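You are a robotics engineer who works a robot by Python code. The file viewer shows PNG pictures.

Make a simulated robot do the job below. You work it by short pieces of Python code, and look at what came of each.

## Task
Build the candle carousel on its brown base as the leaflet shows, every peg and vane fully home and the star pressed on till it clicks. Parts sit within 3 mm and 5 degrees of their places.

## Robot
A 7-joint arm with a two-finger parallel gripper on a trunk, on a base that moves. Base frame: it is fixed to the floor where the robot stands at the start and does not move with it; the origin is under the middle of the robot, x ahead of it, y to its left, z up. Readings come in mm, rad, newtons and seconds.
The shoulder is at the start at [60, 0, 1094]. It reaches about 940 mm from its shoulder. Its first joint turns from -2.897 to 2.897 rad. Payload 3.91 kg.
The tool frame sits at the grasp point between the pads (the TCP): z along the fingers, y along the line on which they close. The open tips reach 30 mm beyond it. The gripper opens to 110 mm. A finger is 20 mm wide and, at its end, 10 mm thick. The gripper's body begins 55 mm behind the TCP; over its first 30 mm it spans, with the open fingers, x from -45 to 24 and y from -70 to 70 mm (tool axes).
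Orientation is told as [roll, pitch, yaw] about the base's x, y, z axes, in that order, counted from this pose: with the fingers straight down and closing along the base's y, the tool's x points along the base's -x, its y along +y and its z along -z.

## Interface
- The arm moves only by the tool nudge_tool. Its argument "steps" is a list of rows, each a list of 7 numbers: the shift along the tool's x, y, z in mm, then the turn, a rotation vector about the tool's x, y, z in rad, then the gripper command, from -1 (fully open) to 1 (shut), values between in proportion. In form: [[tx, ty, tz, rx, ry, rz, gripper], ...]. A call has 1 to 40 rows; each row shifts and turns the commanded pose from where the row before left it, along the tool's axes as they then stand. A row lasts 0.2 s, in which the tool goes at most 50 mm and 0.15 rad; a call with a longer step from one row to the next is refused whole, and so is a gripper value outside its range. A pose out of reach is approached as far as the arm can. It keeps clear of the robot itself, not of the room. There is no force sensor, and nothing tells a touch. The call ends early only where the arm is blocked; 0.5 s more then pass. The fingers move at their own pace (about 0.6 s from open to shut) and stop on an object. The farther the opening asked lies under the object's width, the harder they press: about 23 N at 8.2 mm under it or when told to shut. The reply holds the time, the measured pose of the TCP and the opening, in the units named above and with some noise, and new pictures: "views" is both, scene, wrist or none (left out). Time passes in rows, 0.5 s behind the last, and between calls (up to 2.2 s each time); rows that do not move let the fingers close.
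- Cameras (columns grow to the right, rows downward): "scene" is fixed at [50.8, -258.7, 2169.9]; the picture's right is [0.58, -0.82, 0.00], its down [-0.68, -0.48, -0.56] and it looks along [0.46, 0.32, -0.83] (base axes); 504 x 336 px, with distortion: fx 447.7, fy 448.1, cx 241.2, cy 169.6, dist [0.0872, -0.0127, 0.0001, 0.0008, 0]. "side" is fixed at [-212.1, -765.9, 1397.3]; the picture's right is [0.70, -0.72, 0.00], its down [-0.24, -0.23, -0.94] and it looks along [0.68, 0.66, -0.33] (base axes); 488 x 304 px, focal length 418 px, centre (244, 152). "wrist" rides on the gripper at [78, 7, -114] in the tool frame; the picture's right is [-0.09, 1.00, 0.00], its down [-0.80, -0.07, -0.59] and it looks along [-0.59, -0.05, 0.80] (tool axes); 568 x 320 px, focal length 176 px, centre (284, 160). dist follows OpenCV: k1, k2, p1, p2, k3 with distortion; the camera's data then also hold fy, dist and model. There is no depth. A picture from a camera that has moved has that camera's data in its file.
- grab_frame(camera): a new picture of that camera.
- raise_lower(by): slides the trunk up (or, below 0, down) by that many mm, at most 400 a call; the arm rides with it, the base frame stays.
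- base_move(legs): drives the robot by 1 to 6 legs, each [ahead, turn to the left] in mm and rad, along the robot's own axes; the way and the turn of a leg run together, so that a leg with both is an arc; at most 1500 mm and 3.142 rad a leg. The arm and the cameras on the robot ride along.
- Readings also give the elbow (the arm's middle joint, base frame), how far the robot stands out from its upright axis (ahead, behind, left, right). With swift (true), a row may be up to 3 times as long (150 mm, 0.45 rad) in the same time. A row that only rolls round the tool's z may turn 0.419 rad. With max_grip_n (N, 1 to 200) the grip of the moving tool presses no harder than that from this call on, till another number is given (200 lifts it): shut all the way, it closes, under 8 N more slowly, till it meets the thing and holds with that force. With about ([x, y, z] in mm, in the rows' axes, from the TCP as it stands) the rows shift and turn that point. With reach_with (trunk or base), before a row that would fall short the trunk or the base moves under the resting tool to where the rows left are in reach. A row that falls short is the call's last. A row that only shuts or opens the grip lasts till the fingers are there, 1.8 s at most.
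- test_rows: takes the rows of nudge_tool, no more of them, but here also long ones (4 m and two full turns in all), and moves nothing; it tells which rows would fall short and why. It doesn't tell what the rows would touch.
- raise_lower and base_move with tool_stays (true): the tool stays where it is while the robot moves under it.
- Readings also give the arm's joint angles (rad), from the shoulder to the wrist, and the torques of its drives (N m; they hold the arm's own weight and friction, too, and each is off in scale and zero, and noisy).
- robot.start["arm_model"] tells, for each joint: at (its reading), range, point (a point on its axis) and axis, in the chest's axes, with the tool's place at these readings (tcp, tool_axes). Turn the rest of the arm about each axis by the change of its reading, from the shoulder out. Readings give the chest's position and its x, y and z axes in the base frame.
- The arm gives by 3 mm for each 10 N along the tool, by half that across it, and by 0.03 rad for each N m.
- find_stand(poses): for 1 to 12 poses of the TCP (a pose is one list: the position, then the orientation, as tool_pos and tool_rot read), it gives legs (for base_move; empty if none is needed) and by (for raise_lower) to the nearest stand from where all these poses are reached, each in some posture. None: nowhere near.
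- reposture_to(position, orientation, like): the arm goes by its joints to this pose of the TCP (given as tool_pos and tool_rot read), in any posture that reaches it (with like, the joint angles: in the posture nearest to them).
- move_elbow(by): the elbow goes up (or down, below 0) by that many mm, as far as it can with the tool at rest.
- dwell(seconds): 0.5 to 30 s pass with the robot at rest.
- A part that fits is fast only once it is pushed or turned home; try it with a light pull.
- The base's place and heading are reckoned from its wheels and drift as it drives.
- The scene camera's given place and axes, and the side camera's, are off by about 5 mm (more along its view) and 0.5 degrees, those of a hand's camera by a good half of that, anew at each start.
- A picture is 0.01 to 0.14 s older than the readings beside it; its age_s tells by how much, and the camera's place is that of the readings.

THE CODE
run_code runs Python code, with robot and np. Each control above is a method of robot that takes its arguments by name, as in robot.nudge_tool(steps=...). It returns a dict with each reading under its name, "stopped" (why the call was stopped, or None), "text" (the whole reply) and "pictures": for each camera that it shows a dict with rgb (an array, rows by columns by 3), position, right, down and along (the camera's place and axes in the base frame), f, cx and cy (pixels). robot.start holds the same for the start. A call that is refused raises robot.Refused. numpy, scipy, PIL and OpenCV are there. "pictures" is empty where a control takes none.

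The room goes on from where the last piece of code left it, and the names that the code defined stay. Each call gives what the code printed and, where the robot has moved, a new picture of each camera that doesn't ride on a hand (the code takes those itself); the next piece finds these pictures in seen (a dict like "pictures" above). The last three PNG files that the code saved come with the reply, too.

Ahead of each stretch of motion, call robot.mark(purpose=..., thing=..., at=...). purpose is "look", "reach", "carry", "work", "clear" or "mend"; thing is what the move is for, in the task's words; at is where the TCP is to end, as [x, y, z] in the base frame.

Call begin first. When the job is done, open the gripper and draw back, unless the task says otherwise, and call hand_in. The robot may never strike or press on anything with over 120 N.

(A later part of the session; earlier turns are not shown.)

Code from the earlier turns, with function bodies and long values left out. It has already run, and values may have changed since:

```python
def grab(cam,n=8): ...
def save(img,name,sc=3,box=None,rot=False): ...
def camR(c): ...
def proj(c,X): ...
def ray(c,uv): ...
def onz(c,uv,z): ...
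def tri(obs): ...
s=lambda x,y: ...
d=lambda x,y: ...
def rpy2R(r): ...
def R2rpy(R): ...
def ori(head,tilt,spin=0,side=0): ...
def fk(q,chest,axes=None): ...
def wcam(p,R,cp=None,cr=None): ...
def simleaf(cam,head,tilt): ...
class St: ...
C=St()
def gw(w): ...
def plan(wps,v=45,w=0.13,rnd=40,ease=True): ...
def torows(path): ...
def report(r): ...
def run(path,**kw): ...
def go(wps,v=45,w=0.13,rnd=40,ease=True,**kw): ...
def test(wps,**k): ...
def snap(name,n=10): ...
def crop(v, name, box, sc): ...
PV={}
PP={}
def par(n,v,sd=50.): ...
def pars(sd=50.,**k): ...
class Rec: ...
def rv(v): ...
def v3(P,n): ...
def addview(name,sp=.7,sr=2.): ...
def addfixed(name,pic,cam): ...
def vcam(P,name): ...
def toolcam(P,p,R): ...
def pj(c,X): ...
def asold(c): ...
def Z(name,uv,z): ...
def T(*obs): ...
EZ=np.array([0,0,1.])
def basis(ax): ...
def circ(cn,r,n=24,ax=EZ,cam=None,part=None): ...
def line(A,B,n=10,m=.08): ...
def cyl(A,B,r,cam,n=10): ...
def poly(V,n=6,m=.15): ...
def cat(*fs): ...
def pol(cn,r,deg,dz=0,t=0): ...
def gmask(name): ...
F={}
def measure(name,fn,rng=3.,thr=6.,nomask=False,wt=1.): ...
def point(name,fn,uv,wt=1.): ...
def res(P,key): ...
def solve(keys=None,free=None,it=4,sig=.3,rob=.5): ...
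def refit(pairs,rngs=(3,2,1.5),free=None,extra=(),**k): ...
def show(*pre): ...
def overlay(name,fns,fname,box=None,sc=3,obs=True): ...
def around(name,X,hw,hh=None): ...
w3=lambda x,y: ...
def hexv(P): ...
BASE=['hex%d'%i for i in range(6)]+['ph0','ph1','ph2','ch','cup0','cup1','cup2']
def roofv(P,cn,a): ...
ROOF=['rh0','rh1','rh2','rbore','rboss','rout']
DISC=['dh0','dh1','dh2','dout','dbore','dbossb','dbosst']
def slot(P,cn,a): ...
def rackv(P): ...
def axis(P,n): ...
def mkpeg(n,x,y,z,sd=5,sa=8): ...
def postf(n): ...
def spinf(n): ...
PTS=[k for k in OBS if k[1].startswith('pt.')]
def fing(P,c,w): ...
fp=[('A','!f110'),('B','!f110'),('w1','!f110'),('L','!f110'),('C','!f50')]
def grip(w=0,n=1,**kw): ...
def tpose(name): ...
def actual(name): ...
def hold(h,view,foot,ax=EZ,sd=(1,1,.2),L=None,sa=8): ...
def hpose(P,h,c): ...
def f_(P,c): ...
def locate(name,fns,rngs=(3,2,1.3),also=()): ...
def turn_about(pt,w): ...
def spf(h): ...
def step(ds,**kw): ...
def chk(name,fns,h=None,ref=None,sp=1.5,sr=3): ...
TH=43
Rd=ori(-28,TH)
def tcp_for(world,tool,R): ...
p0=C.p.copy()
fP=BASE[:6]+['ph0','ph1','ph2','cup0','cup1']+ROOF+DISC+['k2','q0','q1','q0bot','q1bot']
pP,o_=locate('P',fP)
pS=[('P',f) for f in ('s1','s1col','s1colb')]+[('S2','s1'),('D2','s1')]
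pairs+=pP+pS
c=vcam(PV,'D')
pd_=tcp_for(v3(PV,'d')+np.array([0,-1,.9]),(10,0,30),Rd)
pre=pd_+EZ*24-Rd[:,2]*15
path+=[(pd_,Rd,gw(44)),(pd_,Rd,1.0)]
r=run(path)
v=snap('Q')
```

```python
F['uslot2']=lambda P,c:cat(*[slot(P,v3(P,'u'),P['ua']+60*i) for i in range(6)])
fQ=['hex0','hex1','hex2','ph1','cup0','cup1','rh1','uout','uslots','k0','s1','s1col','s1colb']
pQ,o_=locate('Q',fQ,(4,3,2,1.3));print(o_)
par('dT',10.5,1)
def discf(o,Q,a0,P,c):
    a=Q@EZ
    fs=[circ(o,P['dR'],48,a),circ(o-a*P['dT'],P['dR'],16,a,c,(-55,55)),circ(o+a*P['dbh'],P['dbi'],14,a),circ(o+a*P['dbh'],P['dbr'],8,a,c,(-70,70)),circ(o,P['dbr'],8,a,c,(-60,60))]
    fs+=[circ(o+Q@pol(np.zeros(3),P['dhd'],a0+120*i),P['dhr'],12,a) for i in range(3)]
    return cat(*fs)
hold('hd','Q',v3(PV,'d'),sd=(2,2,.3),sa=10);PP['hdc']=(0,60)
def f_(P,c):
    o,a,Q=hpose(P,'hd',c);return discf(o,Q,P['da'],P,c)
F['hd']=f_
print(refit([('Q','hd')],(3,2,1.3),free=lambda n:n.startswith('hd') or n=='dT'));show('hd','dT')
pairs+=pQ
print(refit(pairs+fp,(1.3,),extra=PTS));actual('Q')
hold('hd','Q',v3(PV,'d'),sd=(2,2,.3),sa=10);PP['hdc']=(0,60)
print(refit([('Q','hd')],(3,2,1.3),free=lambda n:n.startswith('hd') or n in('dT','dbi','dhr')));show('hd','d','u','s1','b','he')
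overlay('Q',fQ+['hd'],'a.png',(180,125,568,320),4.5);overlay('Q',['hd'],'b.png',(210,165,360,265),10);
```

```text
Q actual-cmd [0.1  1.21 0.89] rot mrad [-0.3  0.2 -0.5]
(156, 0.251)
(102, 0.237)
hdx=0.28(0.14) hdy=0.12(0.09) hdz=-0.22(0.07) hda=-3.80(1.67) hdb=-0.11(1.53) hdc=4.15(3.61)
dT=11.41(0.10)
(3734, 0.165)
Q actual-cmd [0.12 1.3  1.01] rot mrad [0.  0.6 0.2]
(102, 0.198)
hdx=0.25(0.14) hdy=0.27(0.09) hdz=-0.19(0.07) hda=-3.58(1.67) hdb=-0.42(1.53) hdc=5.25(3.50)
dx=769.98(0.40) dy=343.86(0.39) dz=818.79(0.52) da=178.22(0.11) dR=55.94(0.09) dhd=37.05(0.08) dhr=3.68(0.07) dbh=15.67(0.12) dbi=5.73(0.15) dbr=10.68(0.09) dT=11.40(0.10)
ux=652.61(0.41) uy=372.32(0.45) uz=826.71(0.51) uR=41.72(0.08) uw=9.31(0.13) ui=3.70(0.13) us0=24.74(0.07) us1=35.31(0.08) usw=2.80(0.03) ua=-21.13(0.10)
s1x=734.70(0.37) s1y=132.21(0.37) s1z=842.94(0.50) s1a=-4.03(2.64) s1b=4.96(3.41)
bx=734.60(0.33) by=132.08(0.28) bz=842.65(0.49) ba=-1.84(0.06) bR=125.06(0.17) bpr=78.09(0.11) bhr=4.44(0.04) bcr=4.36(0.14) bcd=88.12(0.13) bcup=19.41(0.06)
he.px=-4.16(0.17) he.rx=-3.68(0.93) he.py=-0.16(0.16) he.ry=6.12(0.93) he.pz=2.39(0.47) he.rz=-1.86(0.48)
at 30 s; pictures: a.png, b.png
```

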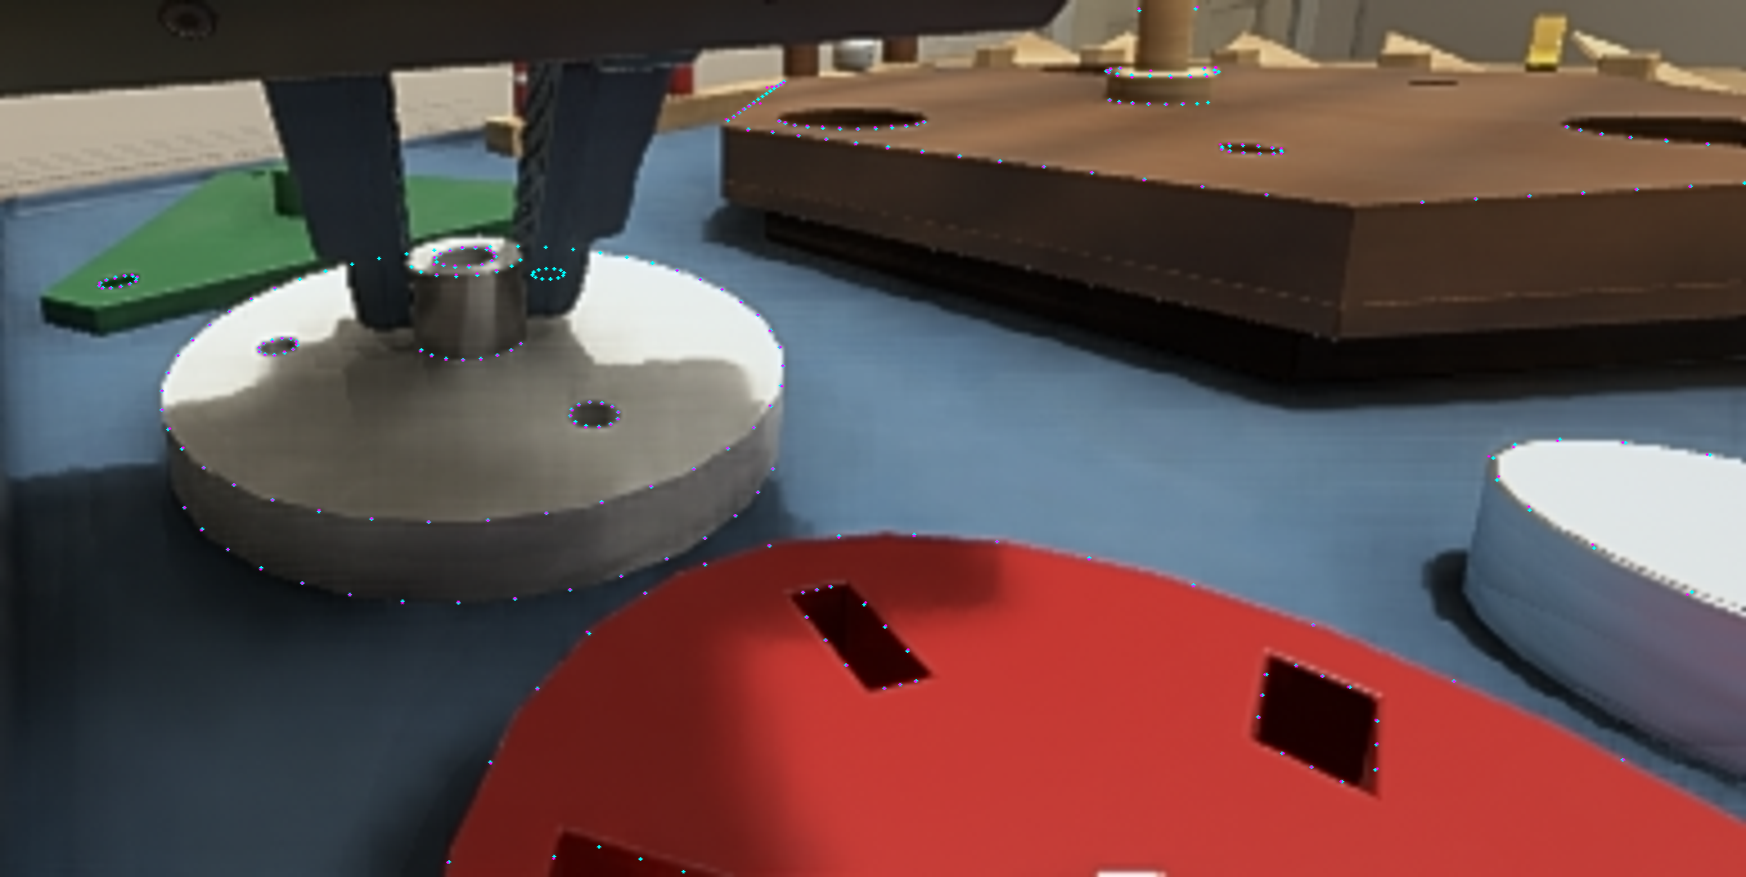

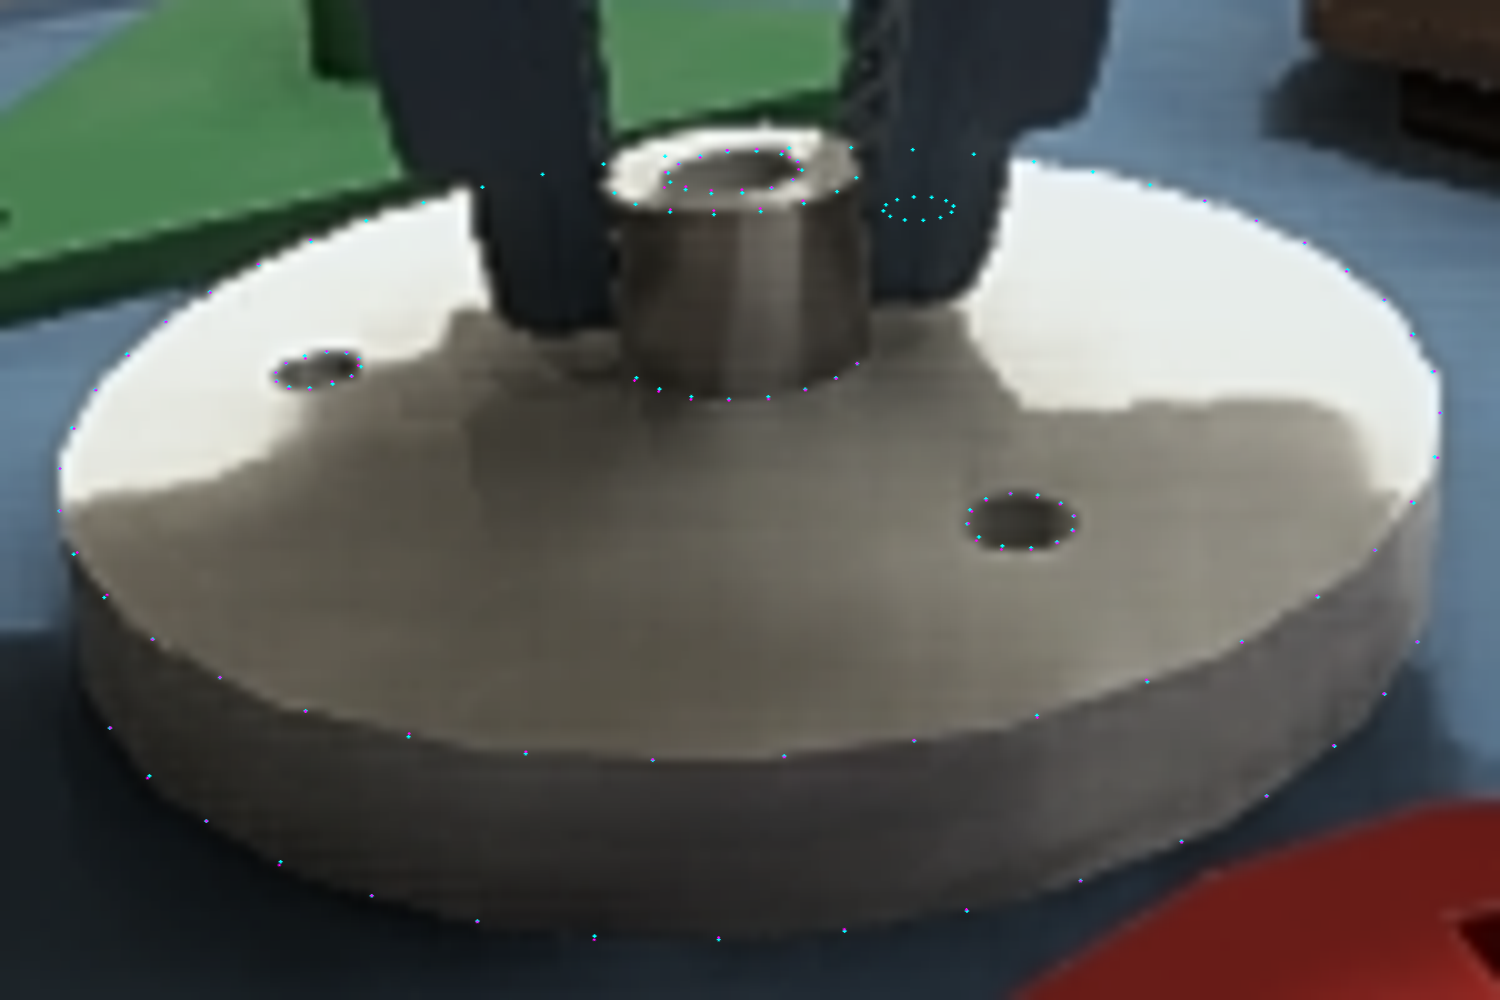

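```python
o,a,Q=hpose(PV,'hd',vcam(PV,'Q'));print(o,a)
dst=np.array([734.7,132.2,1040.3+5+11.4]);tgt=C.p+(dst-o)+np.array([0,.3,0])
robot.mark(purpose='carry',thing='white disc onto the spindle',at=list(tgt-EZ*194))
p0=C.p.copy()
wp=[(p0+EZ*45,),(tgt+np.array([15,110,14]),),(tgt+np.array([0,0,14]),),(tgt,)]
test(wp)
r=go(wp,v=[25,45,35,10],rnd=[20,45,10,0]);print(r['elbow'])
v=snap('R');addview('R',1,3);crop(v,'a.png',(0,100,568,320),3)
```

```text
[770.23 344.14 818.6 ] [-0. -0.  1.]
every row is in reach
t 32.5 cmd [ 722.93  137.37 1086.35] meas-cmd [ 0.77 -0.27 -0.55] fk-cmd [ 1.15 -0.73  1.18] drot(mrad) [-2.  1. -1.] w 20.1 stop None
   q [-1.426, 0.503, -1.136, 2.065, -0.358, 0.391, 1.244] tau [0.11, -12.69, -5.12, -7.22, -0.18, -0.36, -0.01] chest [177.8, -0.7, 1094.8]
[299.3, 191.7, 1418.5]
at 32 s; pictures: scene, side, a.png
```

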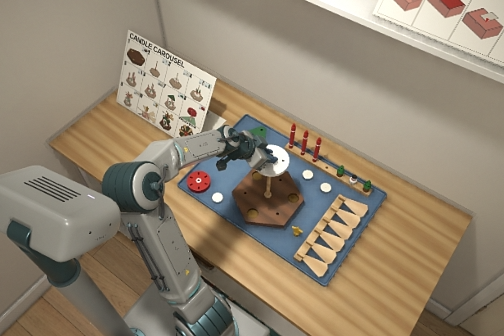

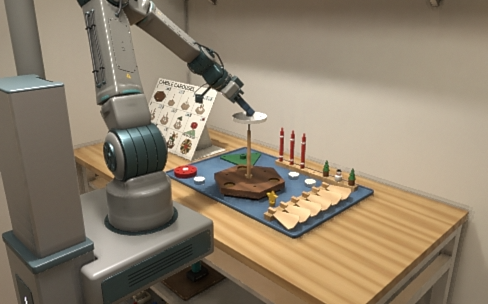

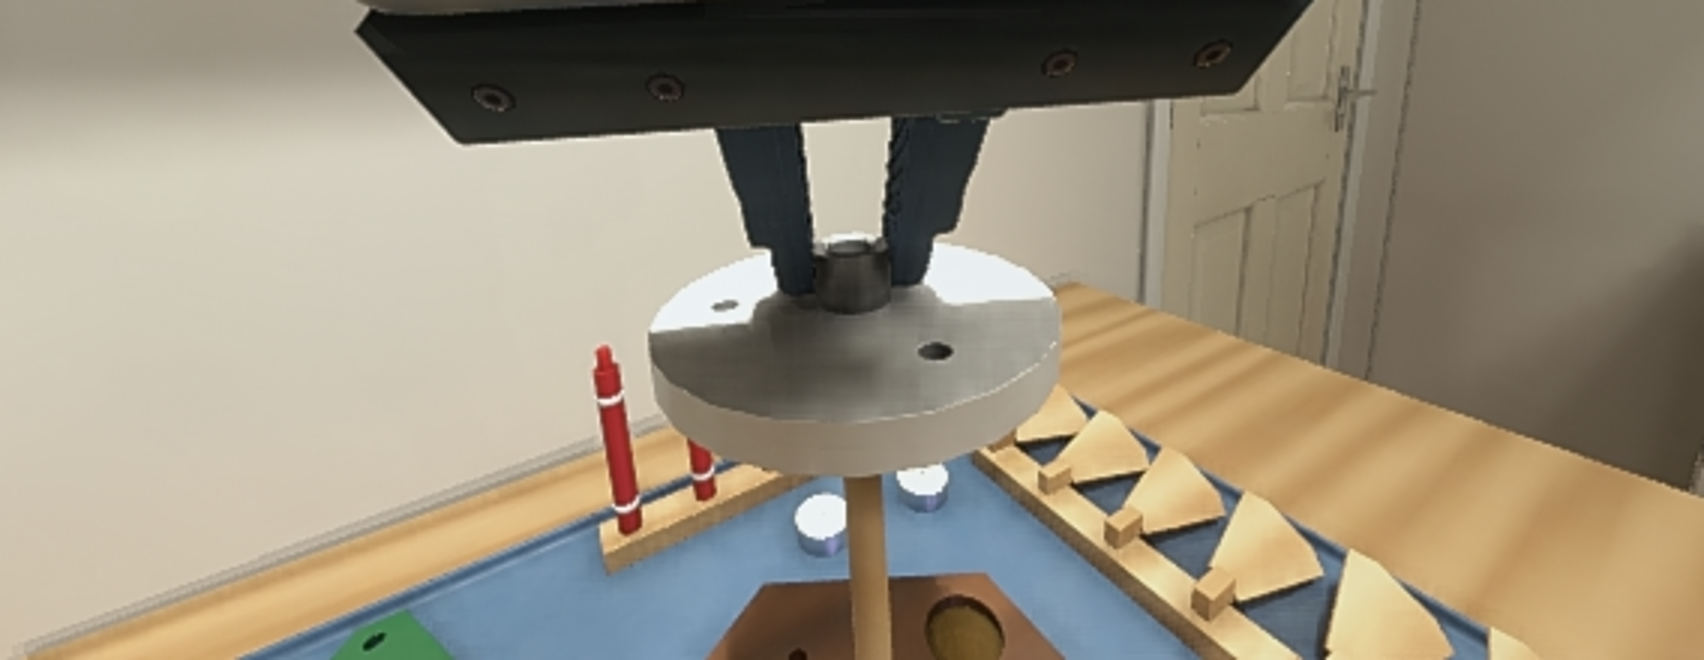

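```python
overlay('A',[],'a.png',(400,200,560,320),10);overlay('C',[],'b.png',(340,235,480,320),11);overlay('P',[],'c.png',(440,170,568,260),12);
```

```text
at 32 s; pictures: a.png, b.png, c.png
```

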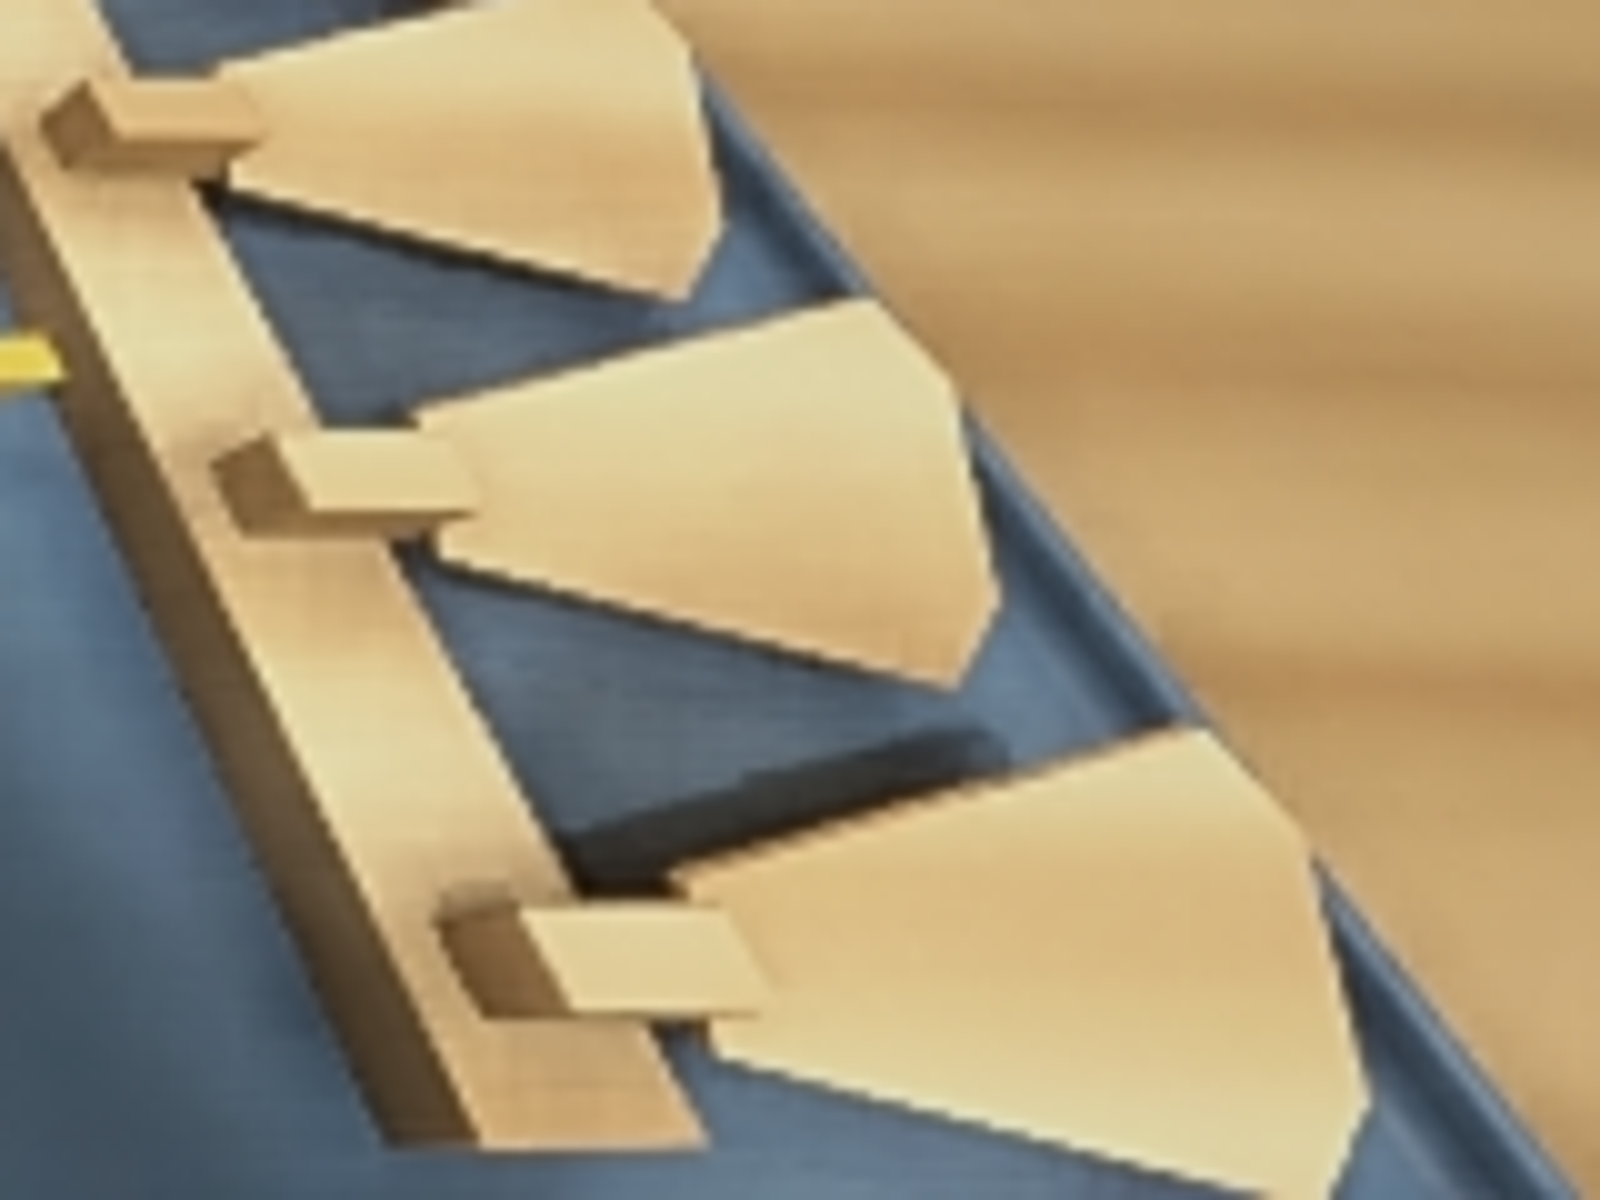

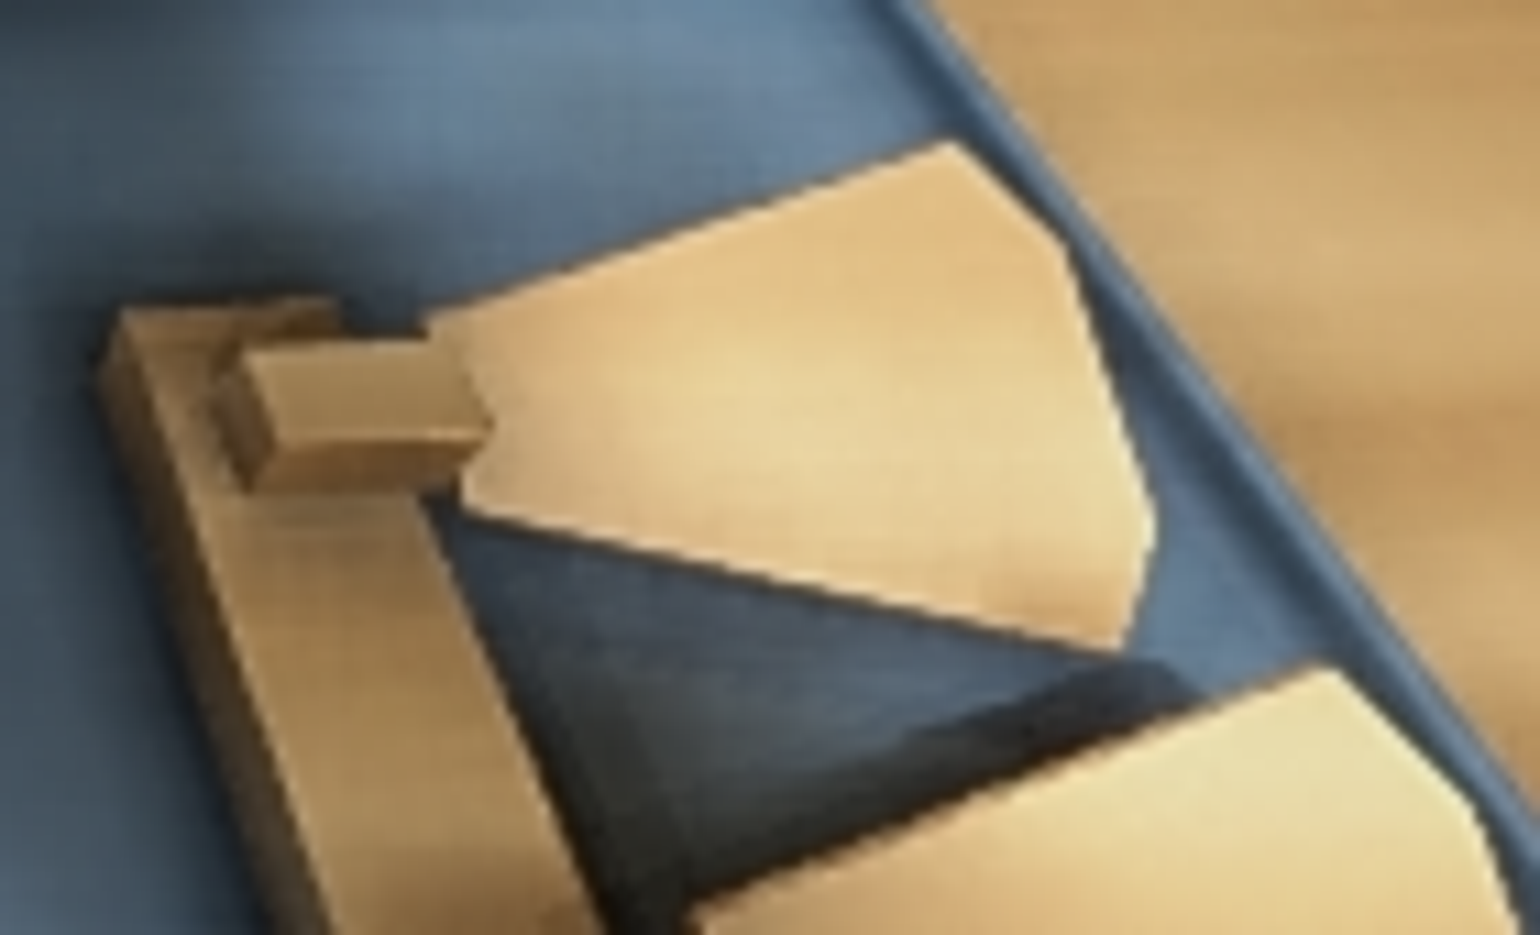

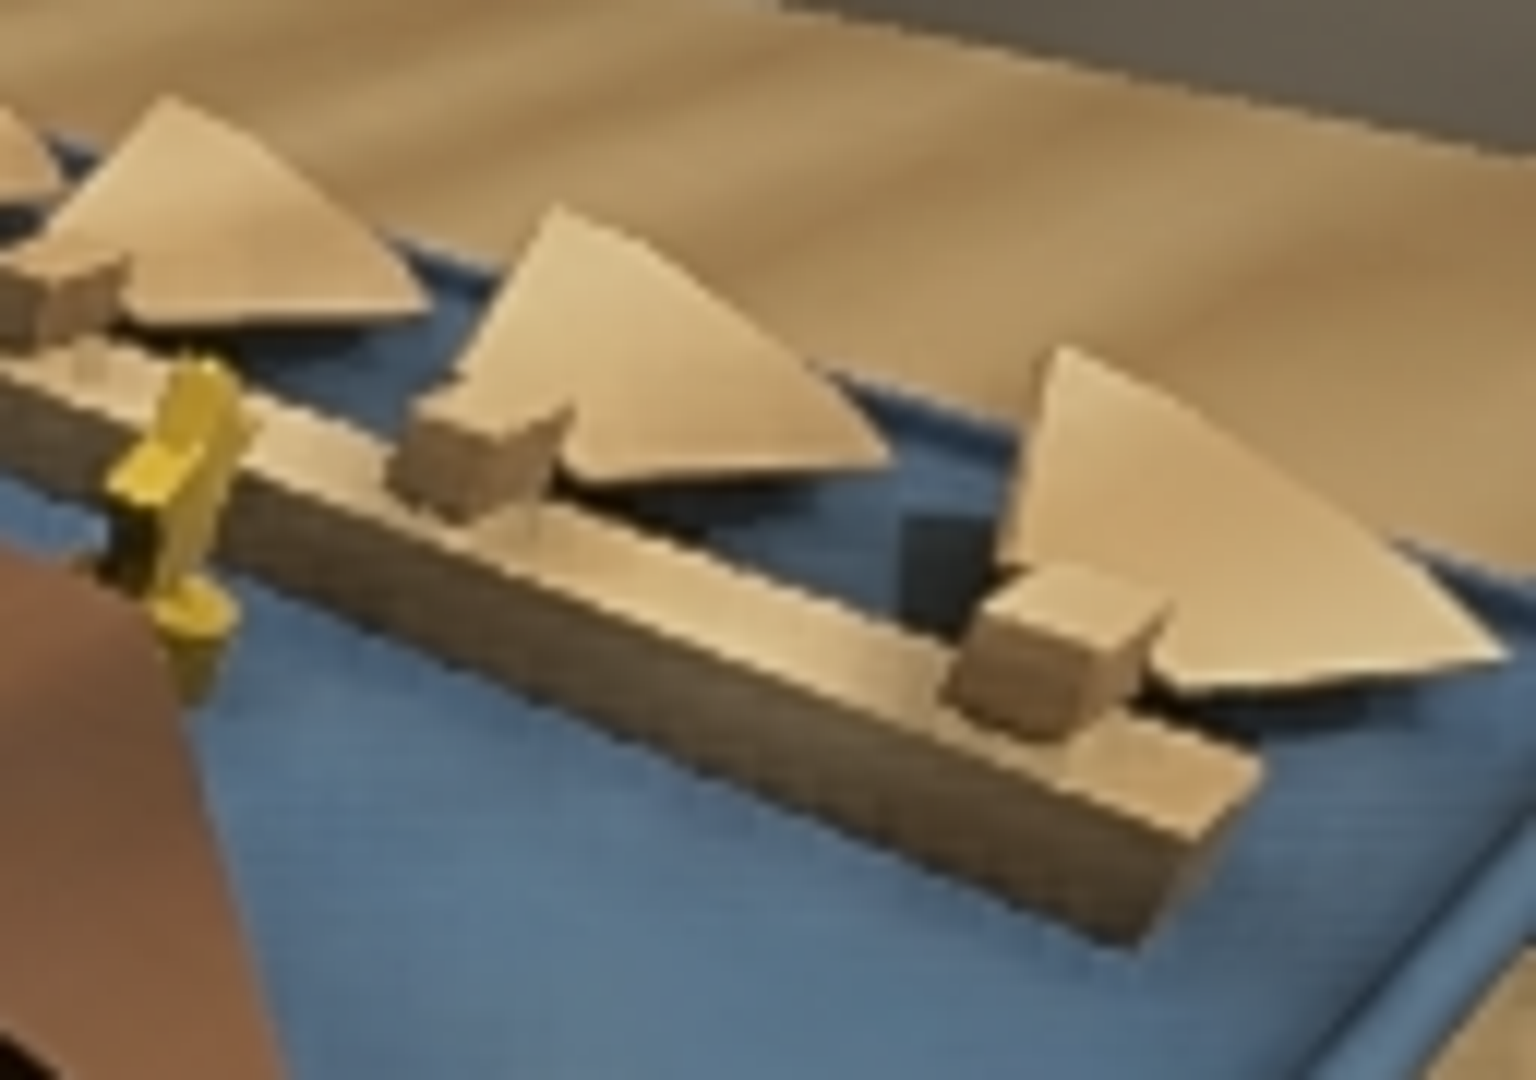

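```python
a_=lambda x,y:('A',(400+x/10,200+y/10));p_=lambda x,y:('P',(440+x/12,170+y/12));c_=lambda x,y:('C',(340+x/11,235+y/11))
for nm,ob in dict(v0_top_in_far=(a_(518,905),p_(978,612)),v0_top_in_near=(a_(572,1016),p_(1098,650)),v0_top_out_near=(a_(775,1013),p_(1172,600)),v0_bot_in_near=(a_(484,1016),p_(1062,742)),v0_bot_in_far=(a_(435,918),p_(945,700)),
  v0_bl_far=(a_(1203,726),p_(1060,343)),v0_root_near=(a_(712,1050),p_(1178,690)),v1_top_in_near=(a_(316,511),p_(497,436)),v1_bl_far=(a_(872,296),p_(556,202)),v1_bl_near=(a_(957,690),p_(893,460)),v1_tipfar=(a_(950,382),p_(655,245)),v1_root_near=(a_(440,558),p_(578,478)),
  rack_near_l=(a_(482,1150),p_(1196,838)),rack_near_r=(a_(712,1147),p_(1266,768)),rack_bot=(a_(388,1143),p_(1137,952))).items(): print(nm,*T(*ob))
print(Z(*c_(125,310),823.5),Z(*c_(333,298),823.5),Z(*c_(283,441),836),Z(*c_(244,352),836),Z(*c_(493,430),836))
print(Z(*a_(1000,598),822),Z(*a_(415,410),836))
```

```text
v0_top_in_far [621.79 -62.47 838.93] [array([0., 0.]), array([-0., -0.])]
v0_top_in_near [612.18 -60.65 840.22] [array([-0.4, -0.6]), array([0.6, 0.2])]
v0_top_out_near [611.27 -84.55 839.07] [array([-0.2, -0.2]), array([0.2, 0.1])]
v0_bot_in_near [612.37 -60.29 827.23] [array([0.1, 0.1]), array([-0.1, -0. ])]
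v0_bot_in_far [621.52 -60.87 826.79] [array([0.2, 0.3]), array([-0.3, -0.1])]
v0_bl_far [ 635.05 -154.86  842.16] [array([0.3, 0.4]), array([-0.4, -0.1])]
v0_root_near [608.36 -84.14 827.96] [array([0., 0.]), array([-0., -0.])]
v1_top_in_near [664.23 -63.39 840.03] [array([-0.3, -0.4]), array([0.4, 0.1])]
v1_bl_far [ 687.08 -156.47  842.41] [array([0.1, 0.1]), array([-0.1, -0. ])]
v1_bl_near [ 644.16 -154.2   817.02] [array([-0.2, -0.3]), array([0.3, 0.1])]
v1_tipfar [ 676.74 -163.92  836.96] [array([0.2, 0.2]), array([-0.2, -0.1])]
v1_root_near [660.48 -86.29 827.61] [array([-0.2, -0.2]), array([0.2, 0.1])]
rack_near_l [600.89 -53.92 824.73] [array([-0., -0.]), array([0., 0.])]
rack_near_r [600.23 -81.48 823.24] [array([-0.1, -0.2]), array([0.2, 0.1])]
rack_bot [601.44 -55.03 807.27] [array([0.2, 0.3]), array([-0.3, -0.1])]
[893.73 -64.19 823.5 ] [892.62 -89.87 823.5 ] [873.79 -71.44 836.  ] [882.97 -71.21 836.  ] [872.65 -94.81 836.  ]
[ 653.44 -164.11  822.  ] [676.72 -87.97 836.  ]
at 32 s; pictures: none, as the robot has not moved
```

```python
pars(2,vu0=-7,vu1=17,vw=4.7,vh=12,vru=16,vrw=7.5,vmu=87,vmw=25,vtu=95.5,vtw=13.5,vz=5.5,vpit=30,nx=616.7,ny=-68.2,nz=825,nW=13,nE0=-16,nE1=276);par('na',-1.85,.5);par('npitch',52,.5);par('vdr',30,30);par('vzo',1.5,1.5)
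def vane_pts(P):
    cp,sp=np.cos(np.radians(P['vpit'])),np.sin(np.radians(P['vpit']))
    bl=np.array([[u,s_*w*cp,P['vz']+s_*w*sp] for u,w,s_ in[(P['vru'],P['vrw'],1),(P['vmu'],P['vmw'],1),(P['vtu'],P['vtw'],1),(P['vtu'],P['vtw'],-1),(P['vmu'],P['vmw'],-1),(P['vru'],P['vrw'],-1)]])
    top=np.array([[P['vu0'],-P['vw'],P['vh']],[P['vu1'],-P['vw'],P['vh']],[P['vu1'],P['vw'],P['vh']],[P['vu0'],P['vw'],P['vh']]])
    return bl,top
def vanef(P,o,Q,c,parts='bt'):
    bl,top=vane_pts(P);B=o+bl@Q.T;Tp=o+top@Q.T;fs=[]
    if 'b' in parts: fs+=[line(B[0],B[1],9,.15),line(B[1],B[2],3,.25),line(B[2],B[3],5,.15),line(B[3],B[4],3,.25),line(B[4],B[5],9,.12)]
    if 't' in parts: fs+=[line(Tp[0],Tp[1],5,.15),line(Tp[2],Tp[3],5,.15),line(Tp[3],Tp[0],3,.25)]
    return cat(*fs)
def Rz(d_): return rv(EZ*np.radians(d_))
def rackvane(P,i):
    o=pol(v3(P,'n'),P['npitch']*i,P['na'],P['vzo'])+np.array([P['v%dx'%i],P['v%dy'%i],0])
    return o,Rz(P['na']-90+P['v%da'%i])@rv([0,(P['vdr']+P['v%dd'%i])*1e-3,0])
for i in range(6):
    par('v%dx'%i,0,.2);par('v%dy'%i,0,.2);par('v%da'%i,0,.5);par('v%dd'%i,0,5)
    F['vb%d'%i]=(lambda i:lambda P,c:vanef(P,*rackvane(P,i),c,'b'))(i)
    F['vt%d'%i]=(lambda i:lambda P,c:vanef(P,*rackvane(P,i),c,'t'))(i)
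def nr(P,e,t,dz=0): return pol(v3(P,'n'),P[e],P['na'],dz,t*P['nW'])
F['nl']=lambda P,c:line(nr(P,'nE0',1),nr(P,'nE1',1),30,.03)
F['nlb']=lambda P,c:line(nr(P,'nE0',1,P['mz']-P['nz']),nr(P,'nE1',1,P['mz']-P['nz']),30,.03)
def f_(P,c):
    return cat(*[line(pol(v3(P,'n'),P['npitch']*i+14,P['na'],0,-P['nW']),pol(v3(P,'n'),P['npitch']*i+38,P['na'],0,-P['nW']),4) for i in range(5)])
F['nr']=f_
F['ne0']=lambda P,c:line(nr(P,'nE0',1),nr(P,'nE0',-1),6,.15)
F['ne1']=lambda P,c:line(nr(P,'nE1',1),nr(P,'nE1',-1),6,.15)
VB=['vb%d'%i for i in range(6)];VT=['vt%d'%i for i in range(6)];NR=['nl','nlb','nr','ne0','ne1']
pV=[('A',f) for f in VB[:5]+VT[:4]+NR[:4]]+[('C',f) for f in ['vb5','vt5','vb4','nl','nr','ne1']]+[('B',f) for f in ['vb5','vb4','vt5','vt4','vt3','nl','nlb','nr','ne1']]+[('E',f) for f in VB[2:]+VT[2:]+['nl','nr','ne1']]+[('P',f) for f in VB[:3]+VT[:2]+['nl','ne0']]
isv=lambda n:n[0] in 'vn'
print(refit(pV,(3,2,1.5,1.2),free=isv));show('v','n')
overlay('A',VB+VT+NR,'a.png',(370,130,560,320),7);overlay('E',VB+VT+NR,'b.png',(350,160,568,320),7);
```

```text
(820, 0.152)
vu0=-7.35(0.23) vu1=17.00(2.00) vw=4.90(0.04) vh=12.93(1.03) vru=15.62(1.95) vrw=9.16(0.45) vmu=85.89(0.26) vmw=25.09(0.07) vtu=95.05(0.22) vtw=13.87(0.25) vz=6.22(1.04) vpit=29.58(0.15) vdr=46.85(3.70) vzo=2.48(1.03) v0x=0.00(0.15) v0y=0.06(0.15) v0a=-0.36(0.10) v0d=-0.98(2.45) v1x=-0.04(0.13) v1y=-0.03(0.15) v1a=-0.28(0.12) v1d=-0.77(2.49) v2x=-0.06(0.12) v2y=-0.01(0.14) v2a=-0.20(0.12) v2d=-0.54(2.42) v3x=0.11(0.11) v3y=-0.03(0.14) v3a=-0.31(0.13) v3d=1.18(2.57) v4x=0.09(0.13) v4y=0.00(0.15) v4a=-0.34(0.13) v4d=0.34(2.50) v5x=-0.11(0.16) v5y=0.02(0.14) v5a=-0.28(0.13) v5d=1.25(2.47)
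nx=616.69(0.16) ny=-67.83(0.11) nz=824.63(0.10) nW=13.25(0.05) nE0=-16.29(0.18) nE1=276.10(0.21) na=-1.77(0.03) npitch=52.04(0.05)
at 32 s; pictures: a.png, b.png
```

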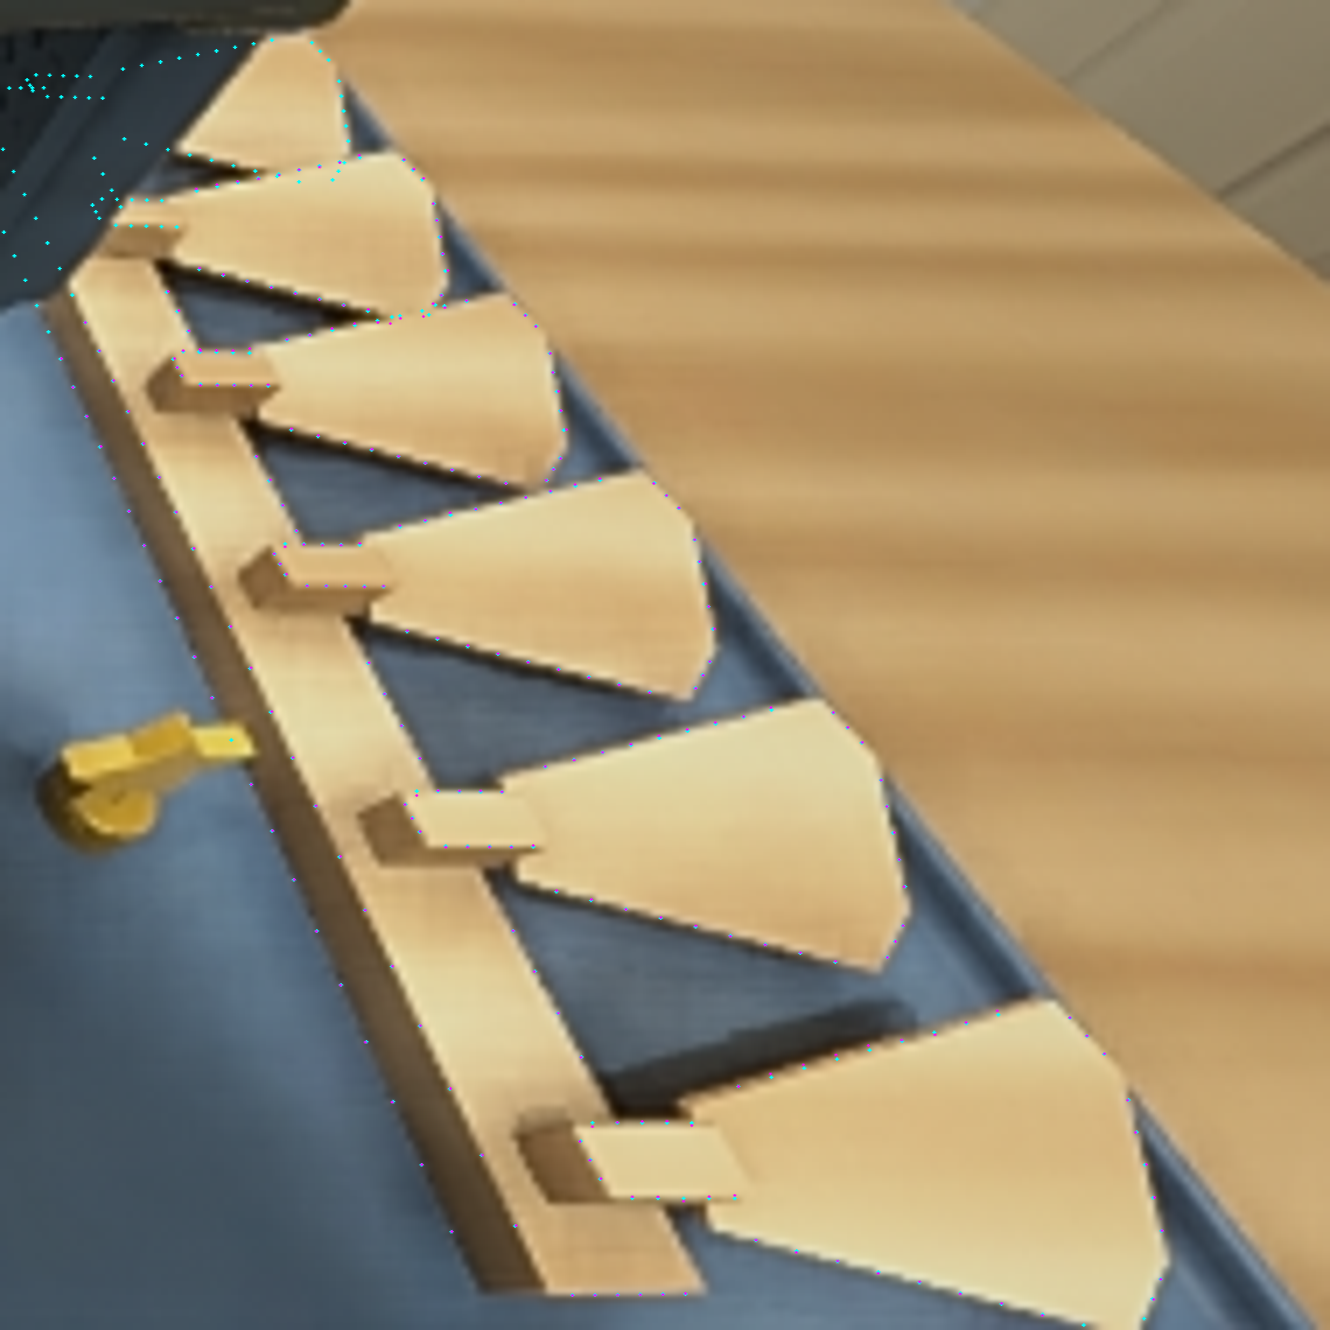

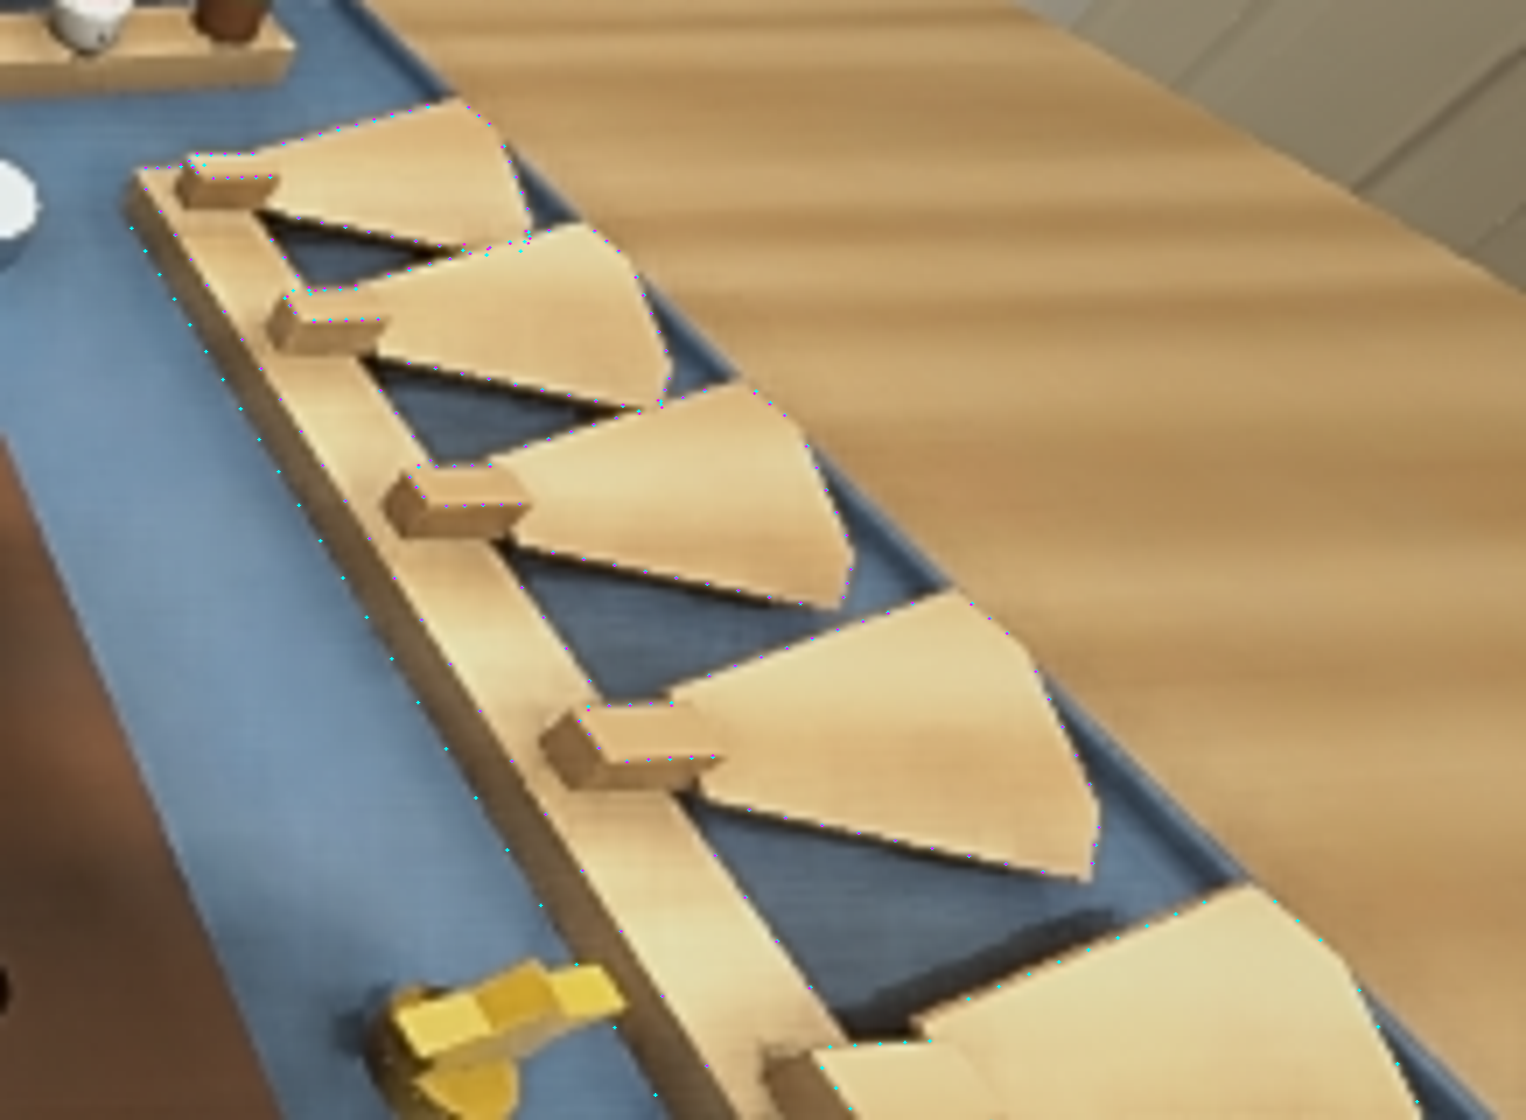

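```python
pairs+=pV
F['hex5b']=lambda P,c:line(hexv(P)[5],hexv(P)[0],14)
F['rackL']=lambda P,c:cat(line(rackv(P)[0],rackv(P)[0]*.7+rackv(P)[1]*.3,10),line(rackv(P)[3],rackv(P)[0],4,.2))
fR=['q0','q0bot','q0top','q0peg','q1bot','rackL','k1','hex0','hex5','hex4','cup2','rh0','vb1','vb2','vb3','vb4','vt2','vt3','vt4','nl','nlb','nr']
F['s1R']=lambda P,c:cyl(v3(P,'s1')+axis(P,'s1')*75,v3(P,'s1')+axis(P,'s1')*145,P['sR'],c,20)
pR,o_=locate('R',fR);print(o_)
par('s1a',0,4);par('s1b',0,4);par('s1x',PV['bx'],.35);par('s1y',PV['by'],.35)
pR+=[('R','s1R')]
addfixed('S3',grab('scene',10),'scene');addfixed('D3',grab('side',10),'side')
pairs+=pR
print(refit(pairs+fp,(1.3,),extra=PTS));actual('R');show('s1','R.','b')
hold('hd','Q',v3(PV,'d'),sd=(2,2,.3),sa=10);PP['hdc']=(0,60)
print(refit([('Q','hd'),('R','hd')],(2,1.3),free=lambda n:n.startswith('hd')));show('hd')
def discerr(name,zref):
    o,a,Q=hpose(PV,'hd',vcam(PV,name));b=o-a*PV['dT'];sp=v3(PV,'s1')+axis(PV,'s1')*(zref-PV['s1z'])
    print('bore bottom',b,'axis',a*1e3,'minus spindle',b-sp);return b-sp
discerr('R',1008.3)
overlay('R',fR+['hd','s1R'],'a.png',(100,170,568,320),3.6);
```

```text
R actual-cmd [0.94 0.04 1.44] rot mrad [-1.6  2.   0.1]
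(325, 0.118)
(4913, 0.156)
R actual-cmd [0.74 0.06 1.25] rot mrad [-1.8  1.5  0.1]
s1x=734.68(0.26) s1y=132.14(0.25) s1z=842.93(0.46) s1a=-2.40(1.99) s1b=2.64(2.10)
R.px=0.19(0.38) R.rx=-0.28(0.89) R.py=-0.31(0.32) R.ry=-0.52(1.18) R.pz=0.87(0.35) R.rz=-0.31(0.84)
bx=734.52(0.25) by=132.04(0.23) bz=842.64(0.45) ba=-1.85(0.06) bR=125.01(0.16) bpr=78.07(0.11) bhr=4.43(0.04) bcr=4.36(0.14) bcd=88.07(0.13) bcup=19.40(0.06)
(204, 0.223)
hdx=0.29(0.09) hdy=0.30(0.06) hdz=-0.20(0.05) hda=-4.18(1.19) hdb=-0.03(1.08) hdc=3.87(2.60)
bore bottom [ 735.35  131.15 1045.53] axis [ -3.17   1.2  999.99] minus spindle [ 1.07 -1.43 37.23]
at 32 s; pictures: a.png
```

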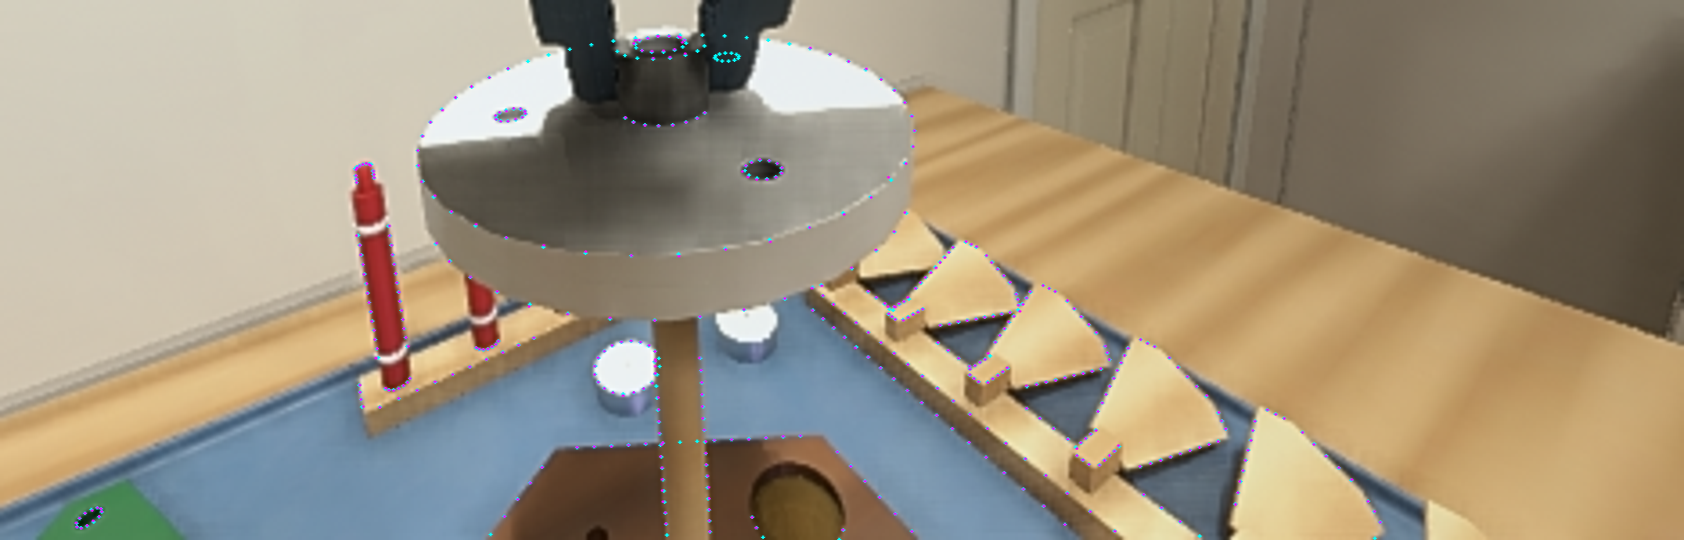

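```python
r=step([(-.9,1.2,-2.5),(-.9,1.2,-9),(-.9,1.2,-18),(-.9,1.2,-27),(-.9,1.2,-32.5),(-.9,1.2,-35)])
snap('T',16);addview('T',1,3)
F['s1R']=lambda P,c:cyl(v3(P,'s1')+axis(P,'s1')*75,v3(P,'s1')+axis(P,'s1')*145,P['sR'],c,20)
F['s1T']=lambda P,c:cyl(v3(P,'s1')+axis(P,'s1')*45,v3(P,'s1')+axis(P,'s1')*112,P['sR'],c,20)
fT=[f for f in fR if f not in('k1','q1bot','vb4','vt4')]+['ph0','cupf2']
pT,o_=locate('T',fT);print(o_)
pT+=[('T','s1T')]
print(refit(pairs+fp+pT,(1.3,),extra=PTS));actual('T');show('s1')
hold('hd','Q',v3(PV,'d'),sd=(2,2,.3),sa=10);PP['hdc']=(0,60)
print(refit([('R','hd'),('T','hd')],(2,1.3),free=lambda n:n.startswith('hd')));show('hd')
discerr('T',1008.3)
overlay('T',fT+['hd','s1T'],'a.png',(100,150,568,320),3.6);overlay('T',['hd'],'b.png',(260,160,310,210),16);
```

```text
t 33.9 cmd [ 722.03  138.57 1051.35] meas-cmd [ 0.07 -0.67  0.35] fk-cmd [ 0.89 -0.15  0.9 ] drot(mrad) [-2.  1. -1.] w 20.1 stop None
   q [-1.389, 0.578, -1.094, 2.1, -0.328, 0.304, 1.274] tau [-0.01, -13.51, -6.23, -6.1, -0.14, -0.42, 0.07] chest [177.8, -0.6, 1094.7]
T actual-cmd [0.37 0.38 1.12] rot mrad [-0.3  0.5  0.4]
(303, 0.109)
(5246, 0.154)
T actual-cmd [0.45 0.5  1.06] rot mrad [-0.5  0.8  0.1]
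s1x=734.69(0.25) s1y=132.15(0.24) s1z=842.86(0.45) s1a=-2.15(1.98) s1b=2.47(1.96)
(201, 0.24)
hdx=0.31(0.09) hdy=0.28(0.06) hdz=-0.20(0.05) hda=-4.79(1.25) hdb=-0.58(1.12) hdc=3.13(2.69)
bore bottom [ 734.24  132.79 1010.3 ] axis [ -4.43  -0.69 999.99] minus spindle [-0.1   0.23  2.  ]
at 34 s; pictures: scene, side, a.png, b.png
```

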